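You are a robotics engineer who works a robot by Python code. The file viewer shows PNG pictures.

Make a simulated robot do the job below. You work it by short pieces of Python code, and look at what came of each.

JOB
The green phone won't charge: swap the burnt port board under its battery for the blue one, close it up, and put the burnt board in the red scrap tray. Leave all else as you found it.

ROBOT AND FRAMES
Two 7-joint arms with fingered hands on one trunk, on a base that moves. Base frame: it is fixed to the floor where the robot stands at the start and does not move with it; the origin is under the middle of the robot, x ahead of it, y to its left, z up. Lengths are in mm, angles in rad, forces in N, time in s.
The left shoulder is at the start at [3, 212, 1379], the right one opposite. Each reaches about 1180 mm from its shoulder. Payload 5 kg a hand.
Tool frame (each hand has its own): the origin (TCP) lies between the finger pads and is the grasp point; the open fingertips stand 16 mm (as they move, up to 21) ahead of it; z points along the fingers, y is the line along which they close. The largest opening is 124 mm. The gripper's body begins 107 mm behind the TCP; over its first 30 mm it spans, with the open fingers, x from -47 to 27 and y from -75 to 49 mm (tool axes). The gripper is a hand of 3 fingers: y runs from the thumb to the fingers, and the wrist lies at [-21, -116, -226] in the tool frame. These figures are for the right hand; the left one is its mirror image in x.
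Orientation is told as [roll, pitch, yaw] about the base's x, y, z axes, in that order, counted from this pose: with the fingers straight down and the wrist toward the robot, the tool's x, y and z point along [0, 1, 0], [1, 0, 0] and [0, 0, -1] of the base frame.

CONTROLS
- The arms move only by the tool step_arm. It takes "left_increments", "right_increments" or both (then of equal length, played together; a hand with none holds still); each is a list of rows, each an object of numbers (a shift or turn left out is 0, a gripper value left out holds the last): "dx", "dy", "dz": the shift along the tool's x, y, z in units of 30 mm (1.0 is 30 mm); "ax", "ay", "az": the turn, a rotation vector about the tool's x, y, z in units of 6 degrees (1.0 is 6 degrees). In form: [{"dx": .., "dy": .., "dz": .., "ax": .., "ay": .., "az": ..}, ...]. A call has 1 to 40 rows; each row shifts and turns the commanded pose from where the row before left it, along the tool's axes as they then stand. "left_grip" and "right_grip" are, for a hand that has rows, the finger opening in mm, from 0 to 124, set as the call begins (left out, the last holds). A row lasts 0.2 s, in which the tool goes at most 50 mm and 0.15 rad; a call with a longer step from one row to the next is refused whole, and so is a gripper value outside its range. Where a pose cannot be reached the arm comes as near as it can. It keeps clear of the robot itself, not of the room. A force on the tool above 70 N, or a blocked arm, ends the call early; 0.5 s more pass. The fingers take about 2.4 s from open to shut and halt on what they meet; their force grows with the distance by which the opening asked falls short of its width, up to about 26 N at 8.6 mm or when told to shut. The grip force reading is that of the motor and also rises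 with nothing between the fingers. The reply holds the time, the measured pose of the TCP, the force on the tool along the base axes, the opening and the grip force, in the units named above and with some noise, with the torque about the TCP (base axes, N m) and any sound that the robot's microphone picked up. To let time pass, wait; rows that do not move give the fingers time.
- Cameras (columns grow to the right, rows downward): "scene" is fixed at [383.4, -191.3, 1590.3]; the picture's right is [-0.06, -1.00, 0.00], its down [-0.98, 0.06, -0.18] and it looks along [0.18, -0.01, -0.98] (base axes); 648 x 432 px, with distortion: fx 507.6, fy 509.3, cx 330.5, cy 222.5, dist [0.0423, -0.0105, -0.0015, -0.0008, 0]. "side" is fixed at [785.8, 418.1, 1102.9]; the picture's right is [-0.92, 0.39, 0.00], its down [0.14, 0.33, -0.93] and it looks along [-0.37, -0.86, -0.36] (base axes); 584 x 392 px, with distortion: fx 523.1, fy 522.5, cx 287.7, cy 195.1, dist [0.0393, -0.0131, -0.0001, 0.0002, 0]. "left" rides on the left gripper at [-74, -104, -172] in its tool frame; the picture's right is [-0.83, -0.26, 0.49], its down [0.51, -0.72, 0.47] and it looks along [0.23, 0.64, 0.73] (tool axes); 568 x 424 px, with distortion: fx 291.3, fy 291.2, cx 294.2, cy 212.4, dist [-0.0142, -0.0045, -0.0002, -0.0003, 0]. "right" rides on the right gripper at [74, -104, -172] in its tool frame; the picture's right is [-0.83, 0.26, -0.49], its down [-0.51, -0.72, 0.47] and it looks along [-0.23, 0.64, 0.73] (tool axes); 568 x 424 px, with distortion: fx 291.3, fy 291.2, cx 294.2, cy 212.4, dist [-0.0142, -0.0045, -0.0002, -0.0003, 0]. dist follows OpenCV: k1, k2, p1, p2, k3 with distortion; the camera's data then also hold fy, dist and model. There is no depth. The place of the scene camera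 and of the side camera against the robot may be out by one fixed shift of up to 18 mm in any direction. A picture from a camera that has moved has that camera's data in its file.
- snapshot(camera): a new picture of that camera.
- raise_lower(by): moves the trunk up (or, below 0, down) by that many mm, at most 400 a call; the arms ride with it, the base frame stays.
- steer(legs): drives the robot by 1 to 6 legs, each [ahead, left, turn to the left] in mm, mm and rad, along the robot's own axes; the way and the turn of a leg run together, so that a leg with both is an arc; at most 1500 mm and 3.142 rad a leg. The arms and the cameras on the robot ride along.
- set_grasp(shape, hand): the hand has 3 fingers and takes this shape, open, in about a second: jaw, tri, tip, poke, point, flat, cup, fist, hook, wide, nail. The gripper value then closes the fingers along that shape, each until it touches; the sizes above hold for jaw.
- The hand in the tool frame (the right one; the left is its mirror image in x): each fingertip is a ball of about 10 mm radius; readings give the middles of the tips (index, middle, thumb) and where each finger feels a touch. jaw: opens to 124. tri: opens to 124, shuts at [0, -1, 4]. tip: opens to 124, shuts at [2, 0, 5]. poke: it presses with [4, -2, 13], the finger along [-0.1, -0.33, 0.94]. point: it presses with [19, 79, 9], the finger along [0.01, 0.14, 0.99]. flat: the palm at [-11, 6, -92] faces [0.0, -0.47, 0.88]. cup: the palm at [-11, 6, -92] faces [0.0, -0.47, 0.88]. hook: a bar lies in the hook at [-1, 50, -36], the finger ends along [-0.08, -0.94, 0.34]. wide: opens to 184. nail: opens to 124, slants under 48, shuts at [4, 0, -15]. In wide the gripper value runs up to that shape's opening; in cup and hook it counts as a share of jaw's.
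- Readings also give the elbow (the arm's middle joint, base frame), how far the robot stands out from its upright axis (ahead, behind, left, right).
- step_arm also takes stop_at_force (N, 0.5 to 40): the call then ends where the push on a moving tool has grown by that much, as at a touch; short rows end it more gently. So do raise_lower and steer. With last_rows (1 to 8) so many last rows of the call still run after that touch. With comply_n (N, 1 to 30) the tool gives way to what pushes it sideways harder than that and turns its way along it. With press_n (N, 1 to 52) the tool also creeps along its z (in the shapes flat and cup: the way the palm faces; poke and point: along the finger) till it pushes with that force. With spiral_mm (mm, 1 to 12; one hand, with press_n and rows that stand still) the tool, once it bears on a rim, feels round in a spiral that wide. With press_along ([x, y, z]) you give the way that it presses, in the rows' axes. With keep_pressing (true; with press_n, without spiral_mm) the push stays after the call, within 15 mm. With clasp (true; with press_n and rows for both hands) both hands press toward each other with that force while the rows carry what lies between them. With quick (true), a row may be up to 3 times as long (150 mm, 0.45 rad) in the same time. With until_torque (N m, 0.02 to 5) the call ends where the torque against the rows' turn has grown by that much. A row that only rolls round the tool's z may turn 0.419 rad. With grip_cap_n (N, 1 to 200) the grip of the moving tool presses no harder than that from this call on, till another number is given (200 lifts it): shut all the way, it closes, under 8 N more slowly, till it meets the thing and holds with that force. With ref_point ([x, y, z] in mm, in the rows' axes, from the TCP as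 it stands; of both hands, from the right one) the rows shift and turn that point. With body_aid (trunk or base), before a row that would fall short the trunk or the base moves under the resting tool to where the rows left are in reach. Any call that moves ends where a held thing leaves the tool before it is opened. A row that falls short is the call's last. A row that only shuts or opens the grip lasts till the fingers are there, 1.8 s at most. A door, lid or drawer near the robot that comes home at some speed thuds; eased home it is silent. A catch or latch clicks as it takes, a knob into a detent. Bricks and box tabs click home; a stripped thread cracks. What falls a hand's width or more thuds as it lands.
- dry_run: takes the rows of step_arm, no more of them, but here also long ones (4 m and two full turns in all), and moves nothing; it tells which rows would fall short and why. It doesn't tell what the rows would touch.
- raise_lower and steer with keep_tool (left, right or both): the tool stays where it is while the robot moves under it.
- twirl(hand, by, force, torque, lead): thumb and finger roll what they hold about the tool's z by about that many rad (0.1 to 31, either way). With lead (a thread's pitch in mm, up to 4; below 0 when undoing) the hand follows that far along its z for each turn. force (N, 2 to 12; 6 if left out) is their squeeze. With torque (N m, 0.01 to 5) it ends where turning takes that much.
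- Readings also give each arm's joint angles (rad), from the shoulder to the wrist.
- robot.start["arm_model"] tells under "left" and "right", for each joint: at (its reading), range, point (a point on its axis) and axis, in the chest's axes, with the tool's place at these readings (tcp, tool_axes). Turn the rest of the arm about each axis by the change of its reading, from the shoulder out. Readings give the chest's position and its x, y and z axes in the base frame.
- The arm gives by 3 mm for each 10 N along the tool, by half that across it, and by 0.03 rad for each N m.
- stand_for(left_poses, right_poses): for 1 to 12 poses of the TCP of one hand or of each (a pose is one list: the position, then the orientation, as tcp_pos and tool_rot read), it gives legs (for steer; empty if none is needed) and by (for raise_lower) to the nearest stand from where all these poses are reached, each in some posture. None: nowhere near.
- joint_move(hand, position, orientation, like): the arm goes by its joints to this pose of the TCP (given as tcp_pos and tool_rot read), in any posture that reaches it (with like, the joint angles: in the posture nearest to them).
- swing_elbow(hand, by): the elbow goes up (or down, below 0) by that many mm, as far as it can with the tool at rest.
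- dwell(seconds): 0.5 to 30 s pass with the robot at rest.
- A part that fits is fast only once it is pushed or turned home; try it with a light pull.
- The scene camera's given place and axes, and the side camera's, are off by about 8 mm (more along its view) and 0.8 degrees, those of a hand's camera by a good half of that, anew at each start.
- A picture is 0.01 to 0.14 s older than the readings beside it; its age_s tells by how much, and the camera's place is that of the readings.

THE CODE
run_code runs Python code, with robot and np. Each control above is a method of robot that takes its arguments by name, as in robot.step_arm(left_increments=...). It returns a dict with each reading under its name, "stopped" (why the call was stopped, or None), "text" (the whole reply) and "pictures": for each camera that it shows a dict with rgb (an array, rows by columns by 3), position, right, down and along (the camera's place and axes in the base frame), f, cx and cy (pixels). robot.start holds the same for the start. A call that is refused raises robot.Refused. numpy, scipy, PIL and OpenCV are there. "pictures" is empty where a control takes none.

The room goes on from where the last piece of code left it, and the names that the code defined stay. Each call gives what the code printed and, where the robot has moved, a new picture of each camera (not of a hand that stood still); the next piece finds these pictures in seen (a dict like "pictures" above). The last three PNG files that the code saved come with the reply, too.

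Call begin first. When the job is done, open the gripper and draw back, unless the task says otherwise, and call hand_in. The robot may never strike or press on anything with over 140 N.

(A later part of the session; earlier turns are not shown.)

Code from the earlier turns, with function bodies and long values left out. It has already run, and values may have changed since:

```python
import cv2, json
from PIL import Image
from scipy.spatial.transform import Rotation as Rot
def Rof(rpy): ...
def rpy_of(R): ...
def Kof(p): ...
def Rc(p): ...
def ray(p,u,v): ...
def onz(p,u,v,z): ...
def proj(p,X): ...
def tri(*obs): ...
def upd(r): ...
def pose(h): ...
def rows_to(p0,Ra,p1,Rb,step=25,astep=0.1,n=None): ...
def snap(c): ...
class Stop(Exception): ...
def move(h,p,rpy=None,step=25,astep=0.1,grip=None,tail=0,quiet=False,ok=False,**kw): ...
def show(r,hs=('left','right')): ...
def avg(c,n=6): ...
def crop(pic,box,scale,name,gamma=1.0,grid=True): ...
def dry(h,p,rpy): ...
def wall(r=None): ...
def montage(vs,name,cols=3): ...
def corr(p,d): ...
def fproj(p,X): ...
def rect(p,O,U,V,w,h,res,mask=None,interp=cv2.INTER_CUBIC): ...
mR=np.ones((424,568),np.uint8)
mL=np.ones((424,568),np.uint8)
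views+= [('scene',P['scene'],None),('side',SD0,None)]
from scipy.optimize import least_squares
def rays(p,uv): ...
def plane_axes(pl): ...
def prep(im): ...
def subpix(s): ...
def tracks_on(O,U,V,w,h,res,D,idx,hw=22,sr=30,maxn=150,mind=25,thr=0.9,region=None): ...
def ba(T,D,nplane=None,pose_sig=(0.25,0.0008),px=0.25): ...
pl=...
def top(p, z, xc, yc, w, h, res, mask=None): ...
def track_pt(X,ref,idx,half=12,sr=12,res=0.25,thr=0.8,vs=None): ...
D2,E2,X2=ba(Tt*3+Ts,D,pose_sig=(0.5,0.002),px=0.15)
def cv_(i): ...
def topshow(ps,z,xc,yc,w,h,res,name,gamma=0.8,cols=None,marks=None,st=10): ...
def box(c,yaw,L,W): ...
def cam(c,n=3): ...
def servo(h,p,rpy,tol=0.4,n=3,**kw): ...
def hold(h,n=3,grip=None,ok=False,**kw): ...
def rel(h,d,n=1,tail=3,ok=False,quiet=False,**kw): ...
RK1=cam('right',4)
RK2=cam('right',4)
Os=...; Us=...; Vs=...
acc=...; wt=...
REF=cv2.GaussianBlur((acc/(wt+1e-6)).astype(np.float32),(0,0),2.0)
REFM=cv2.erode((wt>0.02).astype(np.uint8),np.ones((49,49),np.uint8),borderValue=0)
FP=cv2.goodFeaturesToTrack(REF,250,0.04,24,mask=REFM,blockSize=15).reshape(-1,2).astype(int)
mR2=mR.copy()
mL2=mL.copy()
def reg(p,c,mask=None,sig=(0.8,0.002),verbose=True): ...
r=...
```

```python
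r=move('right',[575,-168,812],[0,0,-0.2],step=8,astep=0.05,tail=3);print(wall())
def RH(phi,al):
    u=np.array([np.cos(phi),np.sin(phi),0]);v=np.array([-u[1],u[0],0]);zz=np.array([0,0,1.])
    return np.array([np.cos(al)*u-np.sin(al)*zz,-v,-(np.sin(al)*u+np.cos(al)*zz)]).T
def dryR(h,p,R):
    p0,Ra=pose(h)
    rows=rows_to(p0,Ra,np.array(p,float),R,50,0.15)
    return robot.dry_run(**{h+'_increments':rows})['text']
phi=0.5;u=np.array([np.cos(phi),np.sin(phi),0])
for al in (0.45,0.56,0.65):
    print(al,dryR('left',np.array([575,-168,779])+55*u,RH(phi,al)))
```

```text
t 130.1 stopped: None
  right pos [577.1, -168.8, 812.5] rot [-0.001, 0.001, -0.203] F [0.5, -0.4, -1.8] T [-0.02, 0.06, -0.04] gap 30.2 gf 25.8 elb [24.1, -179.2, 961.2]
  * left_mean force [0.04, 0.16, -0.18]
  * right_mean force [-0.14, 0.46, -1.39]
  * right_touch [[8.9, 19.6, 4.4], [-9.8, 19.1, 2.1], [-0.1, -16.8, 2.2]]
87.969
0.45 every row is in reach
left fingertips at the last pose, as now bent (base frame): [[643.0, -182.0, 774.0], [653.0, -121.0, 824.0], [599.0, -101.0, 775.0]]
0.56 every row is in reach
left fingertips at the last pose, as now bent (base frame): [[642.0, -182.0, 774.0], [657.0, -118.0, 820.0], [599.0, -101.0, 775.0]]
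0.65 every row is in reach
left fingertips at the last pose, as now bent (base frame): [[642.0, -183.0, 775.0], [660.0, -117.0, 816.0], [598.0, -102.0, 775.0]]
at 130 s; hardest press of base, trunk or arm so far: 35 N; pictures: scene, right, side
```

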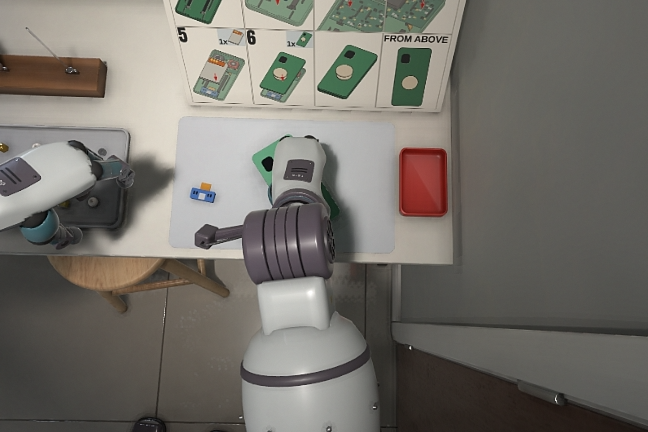

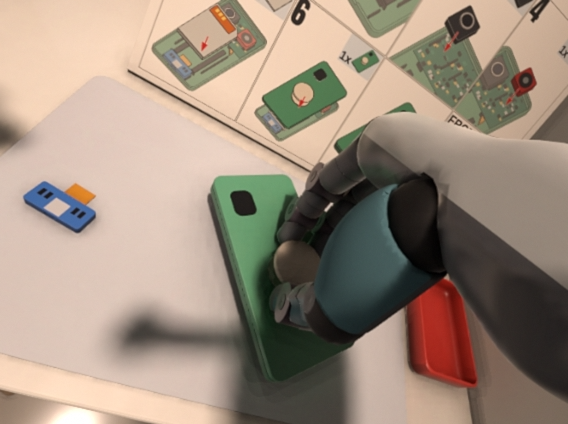

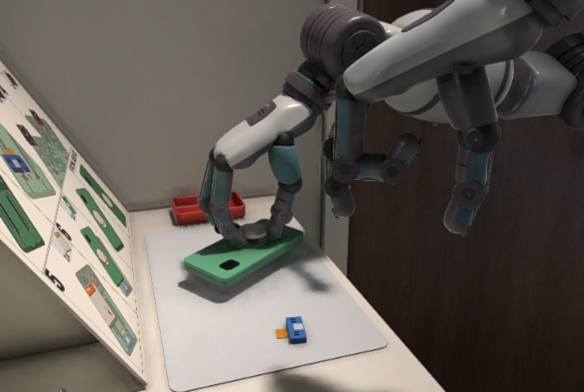

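```python
def rrect(L,W,r,n=6):
    pts=[]
    for k,(a,b) in enumerate(((1,1),(-1,1),(-1,-1),(1,-1))):
        for t in np.linspace(0,np.pi/2,n)+k*np.pi/2:
            pts.append([a*(L/2-r)+r*np.cos(t),b*(W/2-r)+r*np.sin(t),0])
    return np.array(pts)
def place(pts,c,yaw,roll=0,pitch=0):
    return np.array(c,float)+pts@(Rot.from_euler('z',yaw)*Rot.from_euler('xy',[roll,pitch])).as_matrix().T
def over(p,curves,box_,scale,gamma=0.7,cols=((255,0,0),(0,0,255),(255,0,255),(255,128,0),(0,255,255))):
    x0,y0,x1,y1=box_
    c=cv2.resize((255*(p['rgb'][y0:y1,x0:x1]/255.)**gamma).astype(np.uint8),None,fx=scale,fy=scale,interpolation=cv2.INTER_CUBIC).copy()
    for k,cu in enumerate(curves):
        q=(fproj(p,np.array(cu,float))-[x0,y0]+.5)*scale-.5
        cv2.polylines(c,[np.round(q*16).astype(np.int32)],True,cols[k%len(cols)],1,cv2.LINE_AA,4)
    return c
def save(name,*ims):
    h=max(i.shape[0] for i in ims)
    Image.fromarray(np.hstack([np.pad(i,((0,h-i.shape[0]),(0,0),(0,0))) for i in ims])).save(name)
COV=rrect(153,73.5,8);WIN=rrect(22.8,18.6,5.5)+[50.8,17.5,0]
circ=lambda r:np.array([[r*np.cos(a),r*np.sin(a),0] for a in np.linspace(0,2*np.pi,40)])
KNOB=circ(19.2)+[-11.8,0,17.2]
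def phone_curves(c,yaw,roll=0,pitch=0): return [place(x,c,yaw,roll,pitch) for x in (COV,COV-[0,0,12.5],WIN,KNOB,COV-[0,0,5])]
cu=phone_curves([600.1,-189.8,775],-0.085)
save('a.png',over(cv_(19),cu,(160,220,305,295),10))
save('b.png',over(cv_(6),cu,(140,175,280,380),5),over(cv_(4),cu,(180,180,320,350),6))
SD=cam('side',6);RK=reg(cam('right',4),'right')
c0=np.array([577.6,-169,797])+11.8*u
cu=phone_curves(c0,0.5)
save('c.png',over(SD,cu,(175,210,315,295),7),over(RK,cu,(195,165,360,390),4))
```

```text
reg n 25 med px 0.02 shift near TCP [0.63 0.47 0.31] rot mrad [-0.67 -0.6   1.43]
at 130 s; hardest press of base, trunk or arm so far: 35 N; pictures: a.png, b.png, c.png
```

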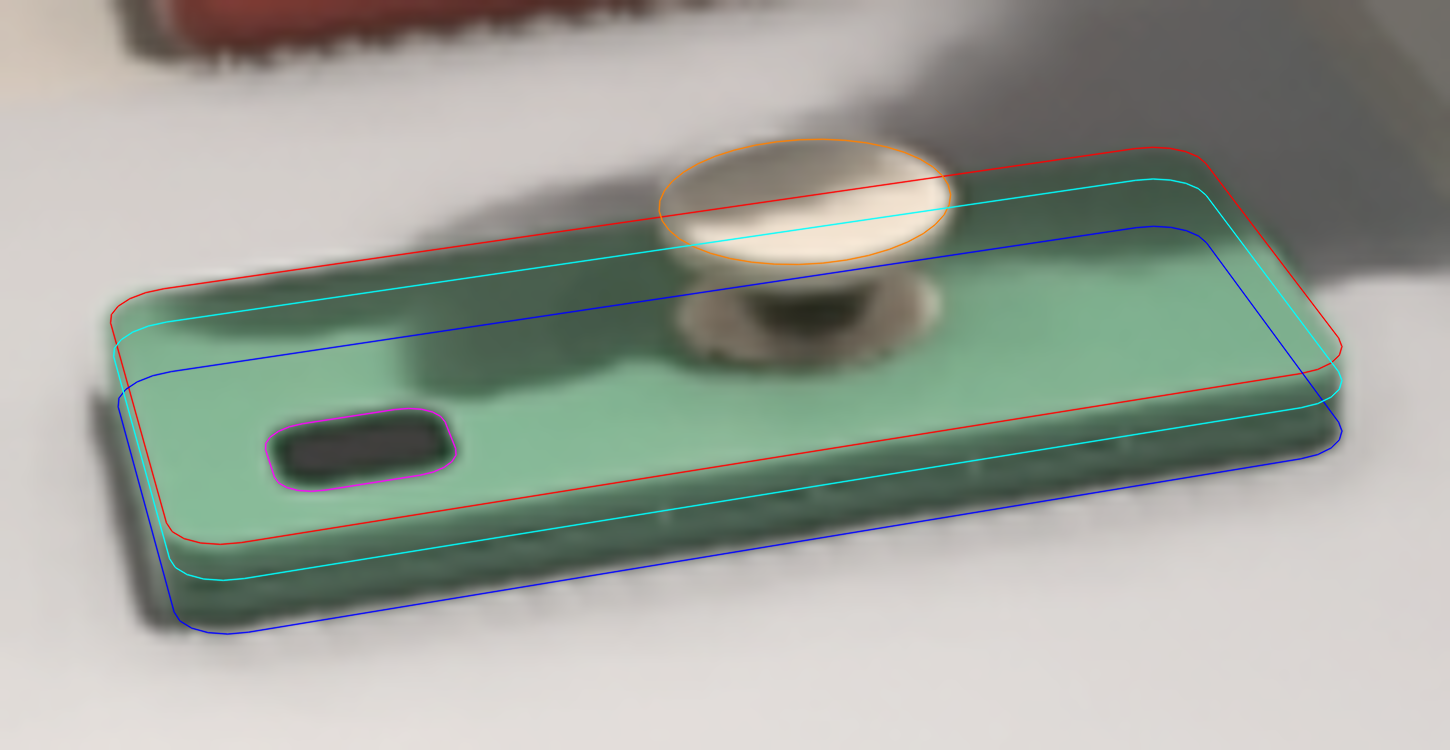

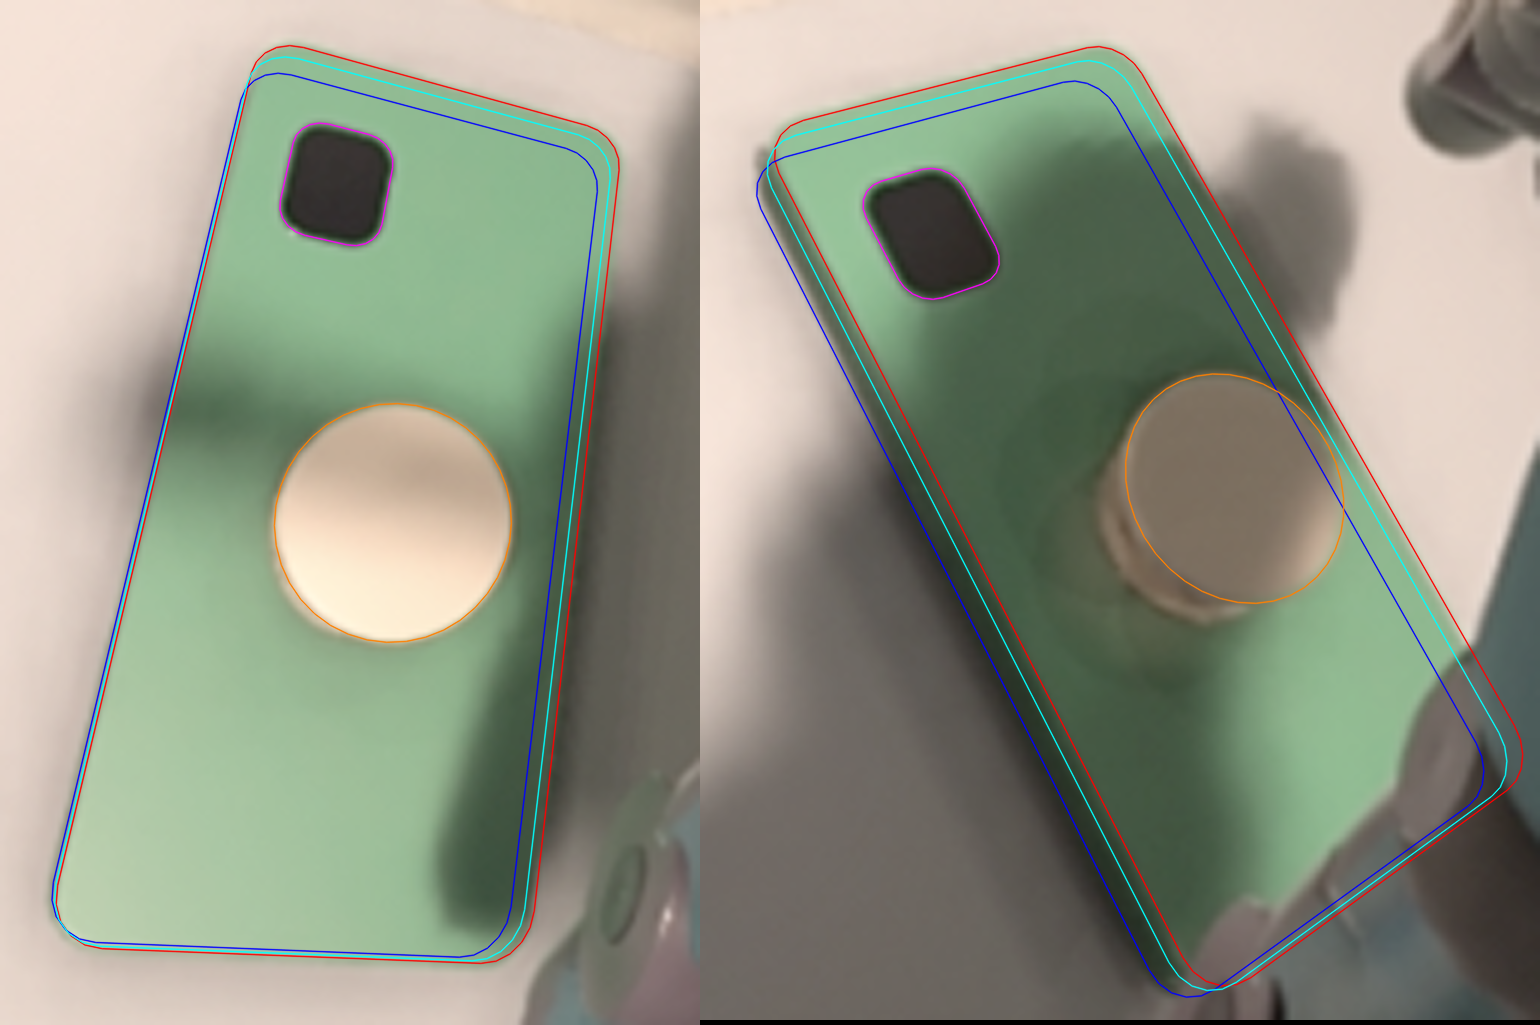

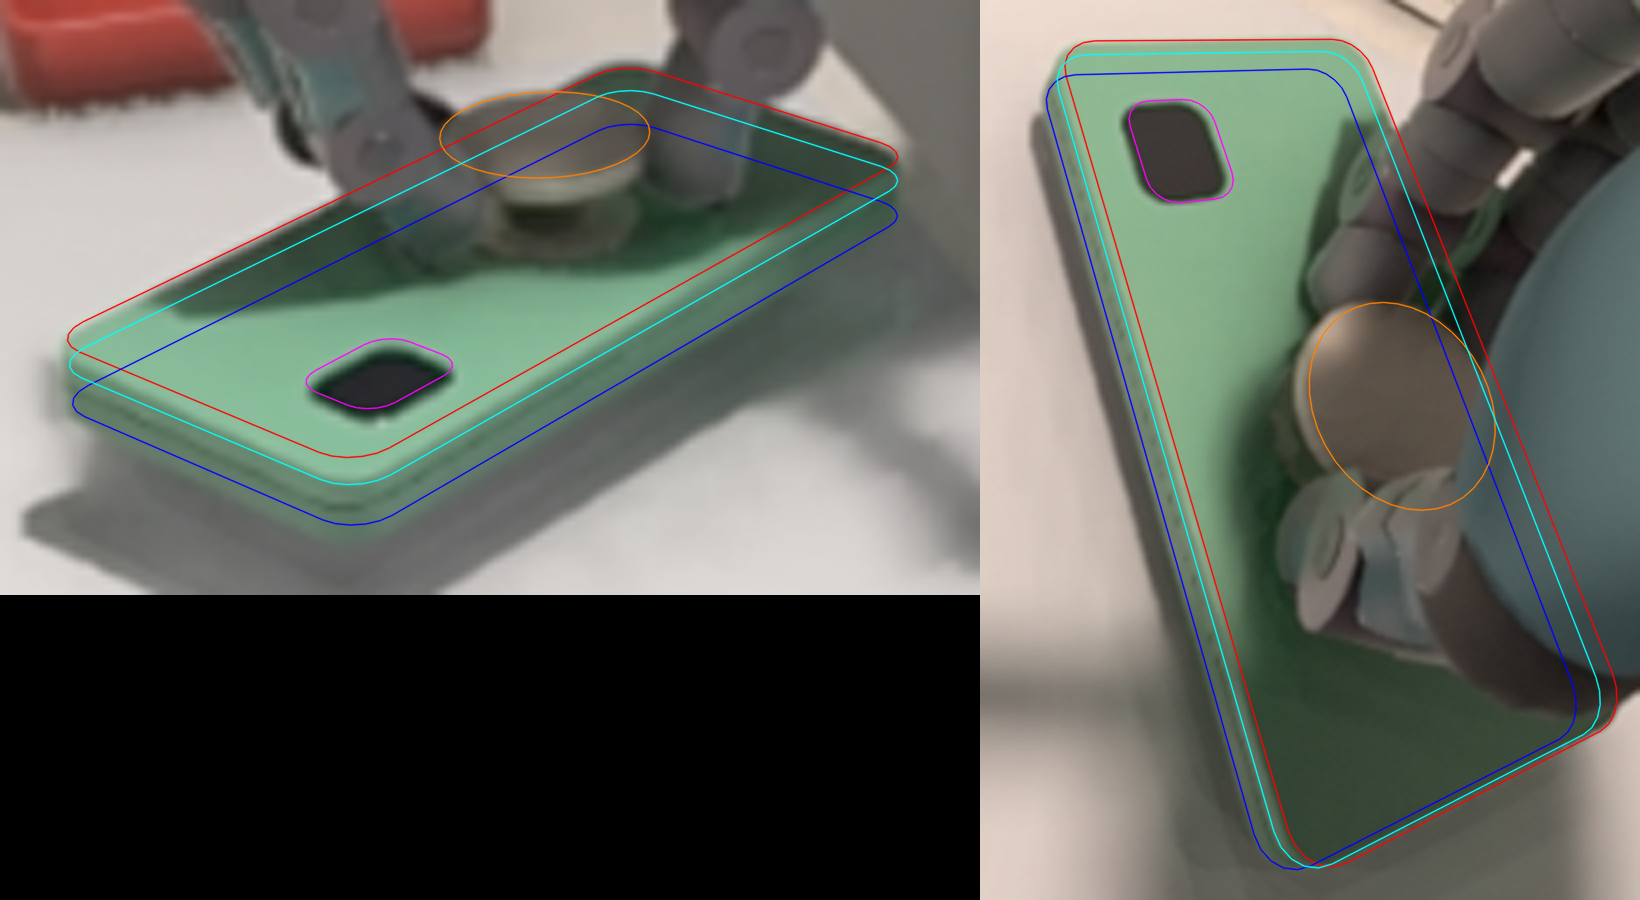

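```python
from scipy.ndimage import map_coordinates
def dense(poly,ds=2.0):
    P_=np.vstack([poly,poly[:1]]);s=np.r_[0,np.cumsum(np.linalg.norm(np.diff(P_,axis=0),axis=1))]
    t=np.arange(ds/2,s[-1],ds);f=lambda t:np.c_[[np.interp(t%s[-1],s,P_[:,k]) for k in range(3)]].T
    X=f(t);Tn=f(t+.3)-f(t-.3);Tn/=np.linalg.norm(Tn,axis=1)[:,None]
    return X,Tn,np.c_[Tn[:,1],-Tn[:,0],0*t]
def feat(im,kind):
    f=im.astype(np.float32)+4
    if kind=='green': return (f[...,1]-(f[...,0]+f[...,2])/2)/f.sum(2)*6
    if kind=='dark': return -f.mean(2)/100
    if kind=='bright': return f.mean(2)/100
    if kind=='blue': return (f[...,2]-f[...,0])/f.sum(2)*3
    if kind=='orange': return (f[...,0]-f[...,2])/f.sum(2)*3
    if kind=='notgreen': return -feat(im,'green')
    if kind=='notblue': return -feat(im,'blue')
def fitpose(vs,edges,x0,free=(1,1,1,1,1,1),srs=(4,2.5,1.5),thr=0.05,verbose=True,ret=False):
    # x=[cx,cy,cz,yaw,roll,pitch]; edges: (poly, side in 'all'/'far'/'near', feature that is higher inside)
    x=np.array(x0,float);fr=np.array(free,bool);sc=np.array([1,1,1,.01,.01,.01])
    tf=lambda X,x:place(X,x[:3],x[3],x[4],x[5])
    F={}
    for sr in srs:
        obs=[]
        for vi,(p,mask) in enumerate(vs):
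            for e in edges:
                poly,side,kind=e[:3]
                if (vi,kind) not in F: F[vi,kind]=cv2.GaussianBlur(feat(p['rgb'],kind),(0,0),0.6)
                X,Tn,N=dense(poly,e[4] if len(e)>4 else 2.0)
                if len(e)>3 and e[3] is not None: k=e[3](X,N,vi);X,Tn,N=X[k],Tn[k],N[k]
                if len(X)==0: continue
                W=tf(X,x);Nw=tf(X+N,x)-W;d=(p['position']-W);d/=np.linalg.norm(d,axis=1)[:,None];dd=(d*Nw).sum(1)
                ok={'all':dd<9,'far':dd<-0.03,'near':dd>0.08}[side]
                uv=fproj(p,W);t=fproj(p,tf(X+Tn*.3,x))-uv;n=np.c_[t[:,1],-t[:,0]];n/=np.linalg.norm(n,axis=1)[:,None]+1e-9
                n*=np.sign(((fproj(p,W+Nw*.3)-uv)*n).sum(1))[:,None]
                H,Wd=p['rgb'].shape[:2];ok&=(uv[:,0]>6)&(uv[:,0]<Wd-6)&(uv[:,1]>6)&(uv[:,1]<H-6)
                for k in np.where(ok)[0]:
                    if mask is not None and not mask[int(uv[k,1]),int(uv[k,0])]: continue
                    s=np.arange(-sr-.5,sr+.51,.25);q=uv[k]+s[:,None]*n[k]
                    v=map_coordinates(F[vi,kind],[q[:,1],q[:,0]],order=1);g=-(v[4:]-v[:-4]);j=np.argmax(g)
                    if j in(0,len(g)-1) or g[j]<thr: continue
                    w=np.clip(g-0.6*g[j],0,None)*(abs(np.arange(len(g))-j)<=5)
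                    obs.append((vi,X[k],uv[k]+n[k]*(s[2:-2]@w/w.sum()),n[k]))
        VI=np.array([o[0] for o in obs]);XX=np.array([o[1] for o in obs]);Q=np.array([o[2] for o in obs]);NN=np.array([o[3] for o in obs])
        def res(d):
            y=x.copy();y[fr]+=d*sc[fr];W=tf(XX,y);r=np.zeros(len(XX))
            for vi,(p,m) in enumerate(vs):
                k=VI==vi
                if k.any(): r[k]=((fproj(p,W[k])-Q[k])*NN[k]).sum(1)
            return np.r_[r,d*0.05]
        f=least_squares(res,np.zeros(fr.sum()),loss='cauchy',f_scale=0.4);x[fr]+=f.x*sc[fr]
    if verbose: print('fit',x[:3],'yaw %.4f roll %.4f pitch %.4f'%tuple(x[3:]),'n',np.bincount(VI),'med %.2f'%np.median(abs(f.fun)))
    return x
EC=[(COV-[0,0,0.4],'far','green'),(WIN,'all','dark',None,1.0),(KNOB,'far','notgreen')]
x=fitpose([(cv_(i),views[i][2]) for i in (0,4,5,6,8,19)],EC,[600.1,-189.8,775,-.085,0,0]);PH0=x.copy()
x=fitpose([(cv_(i),views[i][2]) for i in (4,19)],EC,[600.1,-189.8,775,-.085,0,0])
x=fitpose([(SD,None),(RK,None)],EC[:2],[*c0[:2],795,0.5,0,0])
cu=phone_curves(x[:3],*x[3:])
save('c.png',over(SD,cu,(175,210,315,295),7),over(RK,cu,(195,165,360,390),4))
```

```text
fit [ 600.09 -189.83  774.86] yaw -0.0879 roll 0.0093 pitch 0.0003 n [213 198 225 236 185 160] med 0.23
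fit [ 600.12 -189.77  774.98] yaw -0.0846 roll 0.0138 pitch -0.0000 n [198 163] med 0.16
fit [ 588.16 -162.43  796.16] yaw 0.5027 roll -0.0211 pitch 0.0066 n [144 158] med 0.11
at 130 s; hardest press of base, trunk or arm so far: 35 N; pictures: c.png
```

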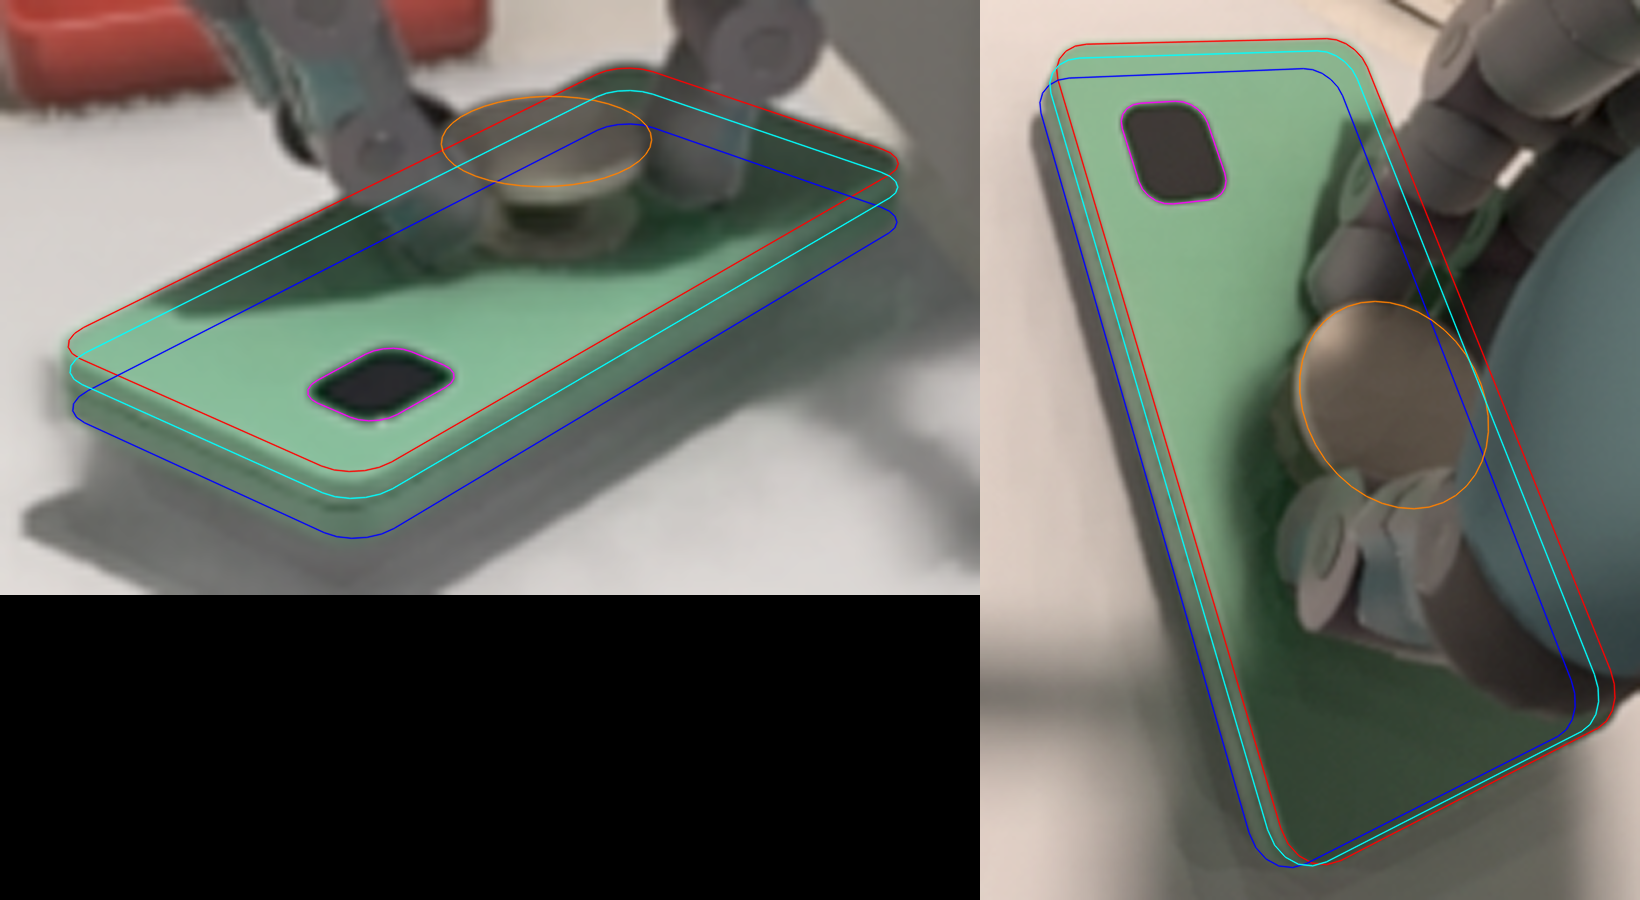

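```python
phi=0.503;u=np.array([np.cos(phi),np.sin(phi),0]);v=np.array([-u[1],u[0],0])
p0,Ra=pose('right')
Rb=Rot.from_rotvec(0.028*u-0.006*v).as_matrix()@Ra
r=move('right',p0+[0,0,-11.5],Rb,step=3,tail=3)
SD=cam('side',6);RK=reg(cam('right',4),'right')
xp=fitpose([(SD,None),(RK,None)],EC[:2],[588.2,-162,784.6,0.503,0.005,0])
al=0.56;Rh=RH(phi,al);U0=55
Bc=place(np.array([[U0-11.8,0,-9.8]]),xp[:3],xp[3])[0]
TH=Bc-4.5*Rh[:,2];print(Bc,TH)
pre=TH-55*Rh[:,2]+10*u
print(dryR('left',pre,Rh))
r=move('left',[620,0,900],RH(0.7,0.3),step=15,astep=0.06,grip=96)
r=move('left',pre,Rh,step=10,astep=0.04,tail=2)
```

```text
t 131.6 stopped: None
  right pos [575.8, -169.1, 801.0] rot [0.021, 0.009, -0.201] F [0.2, -0.6, -1.8] T [0.0, 0.03, 0.02] gap 30.2 gf 26.1 elb [21.8, -181.5, 960.9]
  * left_mean force [0.41, -0.52, -0.09]
  * right_mean force [-0.1, -0.18, -1.69]
  * right_touch [[8.6, 20.1, 3.6], [-10.1, 19.8, 2.1], [0.0, -16.7, 2.4]]
reg n 24 med px 0.02 shift near TCP [ 0.05  0.13 -0.14] rot mrad [ 0.82 -0.01 -0.15]
fit [ 587.72 -162.94  785.16] yaw 0.4912 roll -0.0024 pitch -0.0008 n [144 157] med 0.11
[ 625.82 -142.56  775.36] [ 627.91 -141.41  779.17]
every row is in reach
left fingertips at the last pose, as now bent (base frame): [[681.0, -163.0, 821.0], [696.0, -99.0, 867.0], [637.0, -82.0, 822.0]]
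t 133.7 stopped: None
  left pos [623.7, -1.6, 906.8] rot [-0.294, -0.005, -0.873] F [-0.7, 0.7, 0.0] T [0.02, 0.01, 0.03] gap 95.6 gf 0.1 elb [384.8, 513.5, 1038.4]
  * right_touch [[8.6, 19.7, 4.0], [-9.5, 19.3, 2.3], [0.0, -17.2, 2.1]]
t 137.8 stopped: None
  left pos [661.5, -121.5, 825.2] rot [-0.558, -0.006, -1.062] F [-0.2, 0.3, 0.2] T [-0.02, 0.01, 0.01] gap 95.6 gf 0.0 elb [401.1, 344.7, 1068.6]
  * left_mean force [0.27, 0.02, -0.24]
  * right_mean force [0.16, 0.03, -1.39]
  * right_touch [[8.6, 20.5, 4.0], [-9.6, 19.2, 1.8], [0.3, -16.7, 2.5]]
at 138 s; hardest press of base, trunk or arm so far: 35 N; pictures: scene, right, left, side
```

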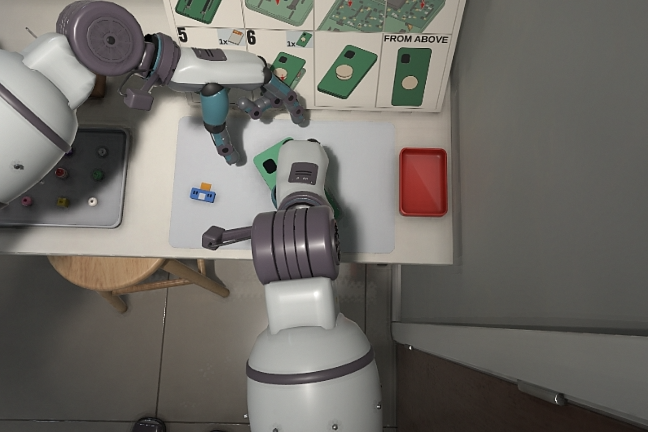

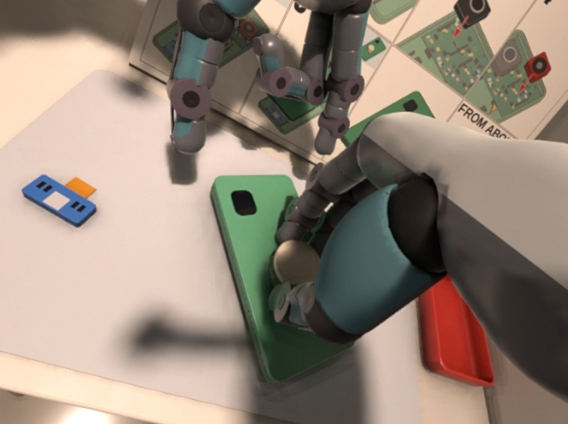

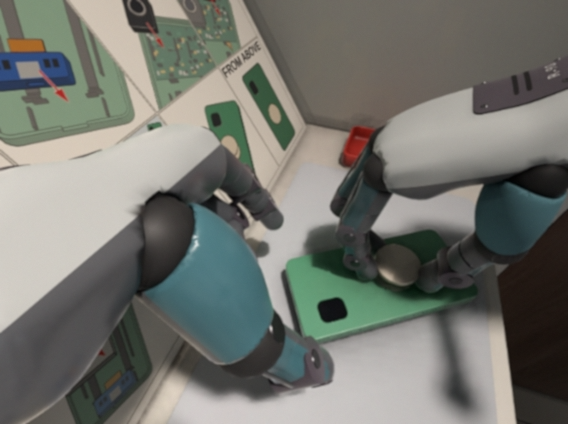

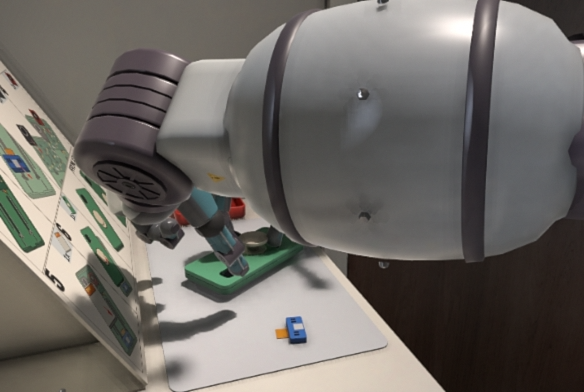

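```python
phi=0.494;u=np.array([np.cos(phi),np.sin(phi),0]);v=np.array([-u[1],u[0],0]);Rh=RH(phi,al)
r=move('left',TH-20*Rh[:,2]+3*u,Rh,step=5,tail=2,stop_at_force=4)
r=move('left',TH-3*Rh[:,2],Rh,step=3,tail=3,stop_at_force=4)
print(r['left_fingertips'])
crop(avg('right',3),(160,60,400,300),4,'a.png',0.7)
crop(avg('left',3),(200,130,500,400),4,'b.png',0.7)
crop(avg('side',3),(160,220,300,320),8,'c.png',0.7)
```

```text
t 139.9 stopped: None
  left pos [638.8, -136.2, 797.4] rot [-0.56, 0.007, -1.081] F [-1.0, 0.2, -0.2] T [-0.01, -0.03, 0.0] gap 95.6 gf 0.1 elb [393.1, 327.6, 1062.9]
  * left_mean force [-0.05, -0.18, -0.43]
  * right_mean force [0.32, -0.13, -1.43]
  * right_touch [[9.0, 20.4, 3.6], [-9.9, 19.9, 2.1], [-0.5, -16.5, 1.8]]
t 142.1 stopped: None
  left pos [629.3, -139.0, 781.3] rot [-0.566, 0.001, -1.081] F [0.0, 0.0, 0.3] T [-0.01, 0.01, -0.02] gap 95.6 gf 0.0 elb [385.9, 330.1, 1054.9]
  * left_mean force [-0.41, 0.15, -0.37]
  * right_mean force [0.24, -0.02, -1.38]
  * right_touch [[9.6, 19.8, 4.4], [-9.6, 19.6, 2.5], [-0.6, -17.2, 2.6]]
[[-0.2, 57.2, 5.4], [12.6, -3.7, -57.1], [0.8, -58.9, 3.8]]
at 142 s; hardest press of base, trunk or arm so far: 35 N; pictures: scene, left, side, a.png, b.png, c.png
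```

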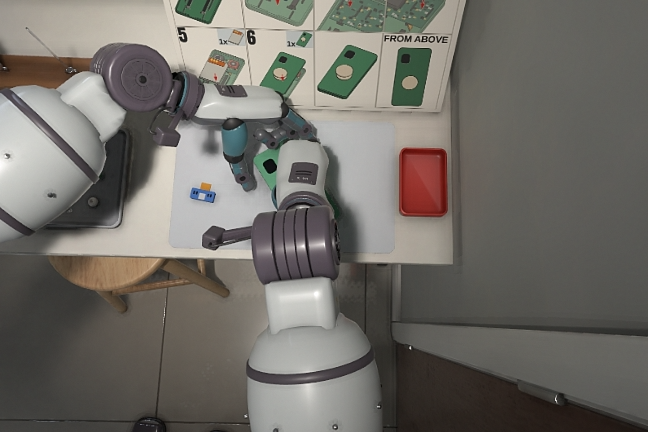

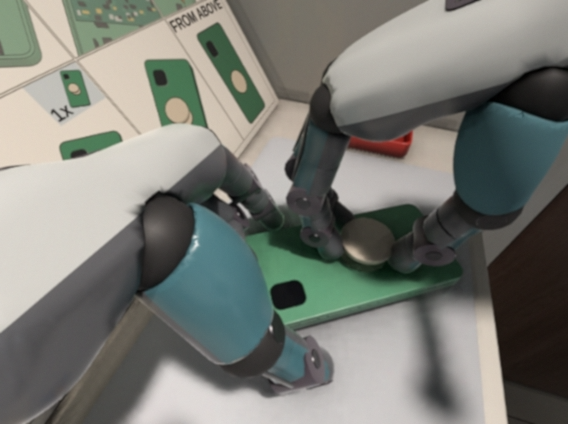

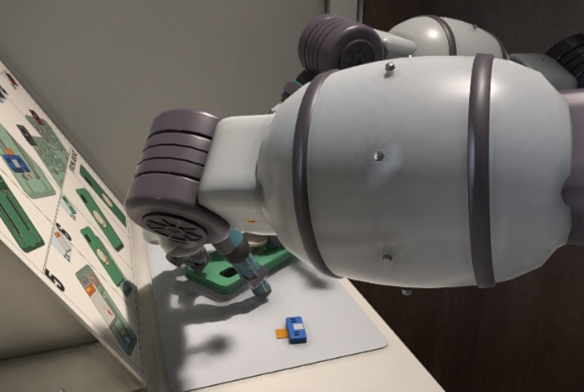

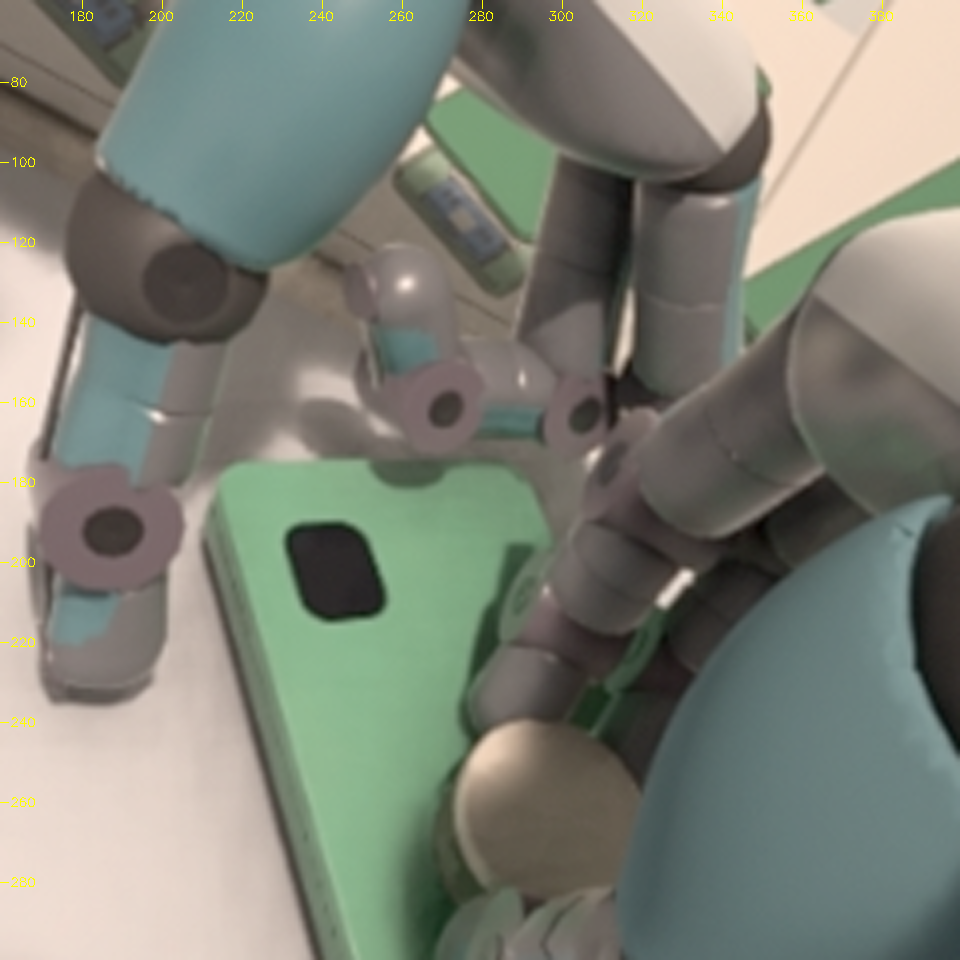

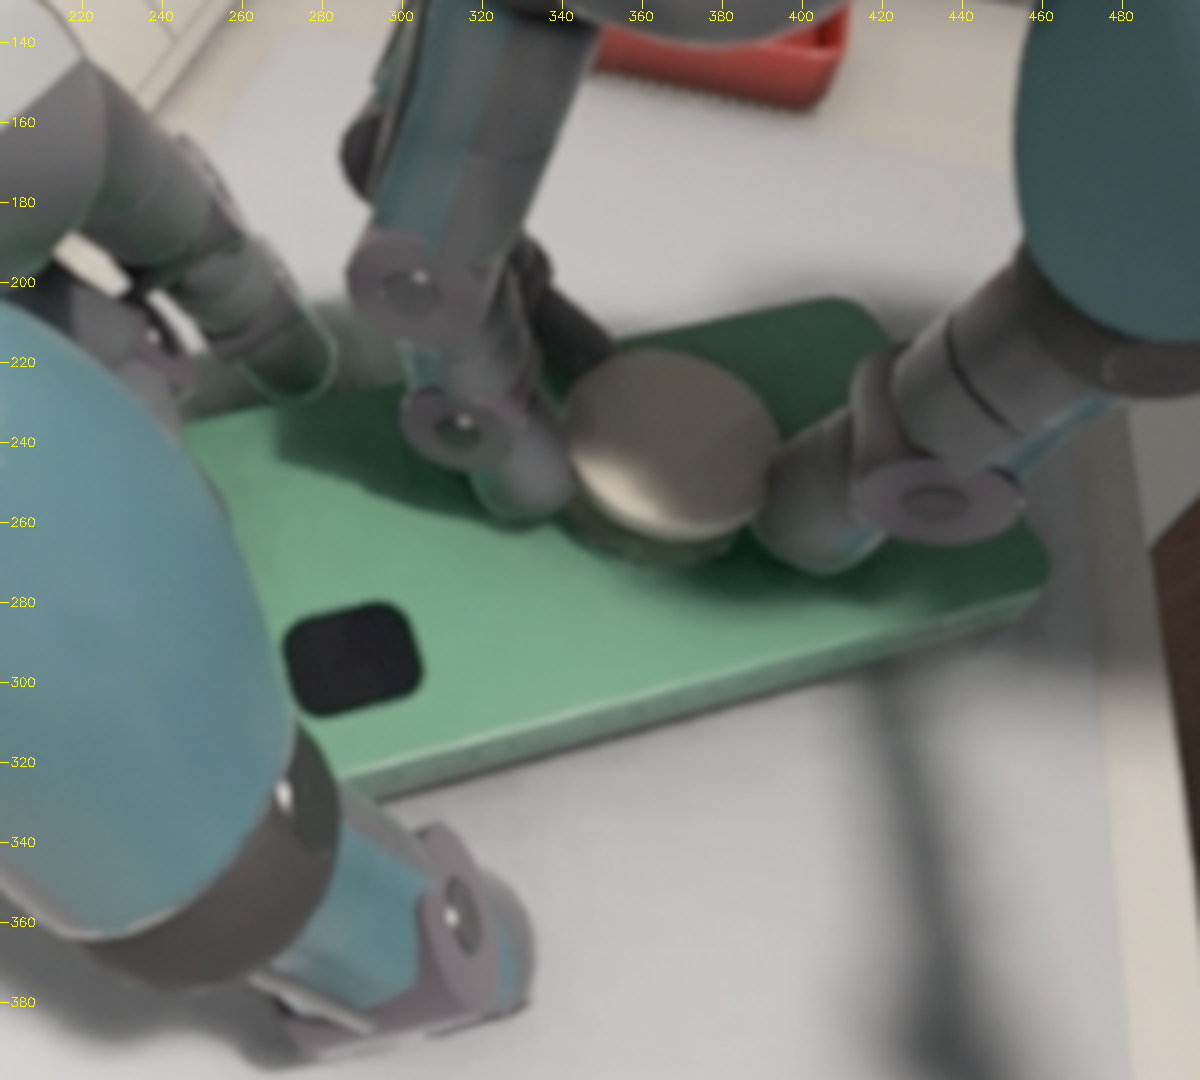

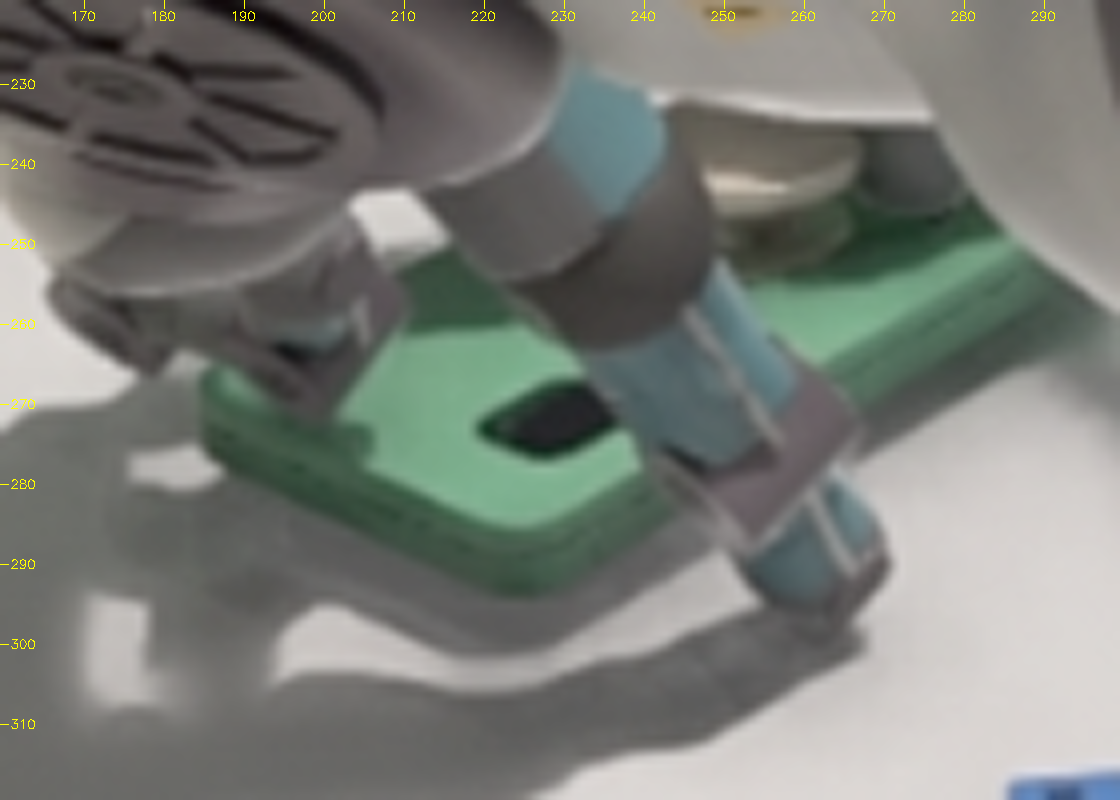

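```python
TH2=TH-5*u+0.7*v*(-1)
r=move('left',TH2,Rh,step=2,tail=3,stop_at_force=4)
r=hold('left',6,grip=82)
r=hold('left',10,grip=0,grip_cap_n=26)
def tw(h,X):
    p0,Ra=pose(h);return p0+np.array(X,float)@Ra.T
print('tips',tw('left',r['left_fingertips']));print('touch',r.get('left_touch'))
if r.get('left_touch'): print(tw('left',[t for t in r['left_touch'] if t is not None and len(t)==3]))
crop(avg('right',3),(160,60,400,300),4,'a.png',0.7)
crop(avg('side',3),(160,220,300,320),8,'c.png',0.7)
```

```text
t 143.7 stopped: None
  left pos [623.6, -146.7, 779.3] rot [-0.555, -0.006, -1.071] F [1.1, 0.5, -1.0] T [0.0, -0.03, 0.02] gap 95.6 gf 0.1 elb [384.8, 329.7, 1053.4]
  * left_mean force [-0.06, -0.03, 0.1]
  * right_mean force [-0.28, 0.08, -1.59]
  * right_touch [[9.0, 19.2, 4.5], [-9.6, 19.3, 2.7], [0.0, -17.1, 1.9]]
t 145.5 stopped: None
  left pos [623.6, -146.8, 779.4] rot [-0.555, -0.006, -1.071] F [-0.4, 0.3, 0.4] T [0.02, 0.02, 0.05] gap 81.8 gf 0.0 elb [384.8, 329.7, 1053.4]
  * left_mean force [-0.27, -0.04, 0.2]
  * right_mean force [0.25, -0.09, -1.65]
  * right_touch [[8.9, 20.9, 4.4], [-10.2, 19.2, 1.8], [-0.3, -16.5, 1.9]]
  tips [[0.2, 50.5, 5.1], [12.6, -3.7, -57.1], [-0.4, -51.8, 3.9]]
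t 148.1 stopped: None
  left pos [623.6, -146.9, 779.4] rot [-0.555, -0.006, -1.071] F [0.1, 0.0, -0.4] T [0.03, 0.0, -0.03] gap 65.4 gf 25.9 elb [384.5, 331.5, 1054.6]
  * left_mean force [-0.09, 0.0, -0.08]
  * left_touch [[0.0, 36.8, 5.1], None, [0.3, -38.0, 3.6]]
  * right_mean force [0.03, 0.15, -1.41]
  * right_touch [[8.7, 20.2, 5.8], [-10.6, 19.3, 2.1], [1.0, -16.4, 2.5]]
  tips [[0.0, 43.4, 4.9], [13.7, -4.4, -70.6], [-0.3, -44.6, 4.9]]
tips [[ 642.14 -186.25  775.5 ]
 [ 664.21 -119.35  832.16]
 [ 599.75 -109.14  775.13]]
touch [[0.0, 36.8, 5.1], None, [0.3, -38.0, 3.6]]
[[ 638.89 -180.51  775.29]
 [ 603.96 -114.35  775.95]]
at 148 s; hardest press of base, trunk or arm so far: 35 N; pictures: scene, left, side, a.png, c.png
```

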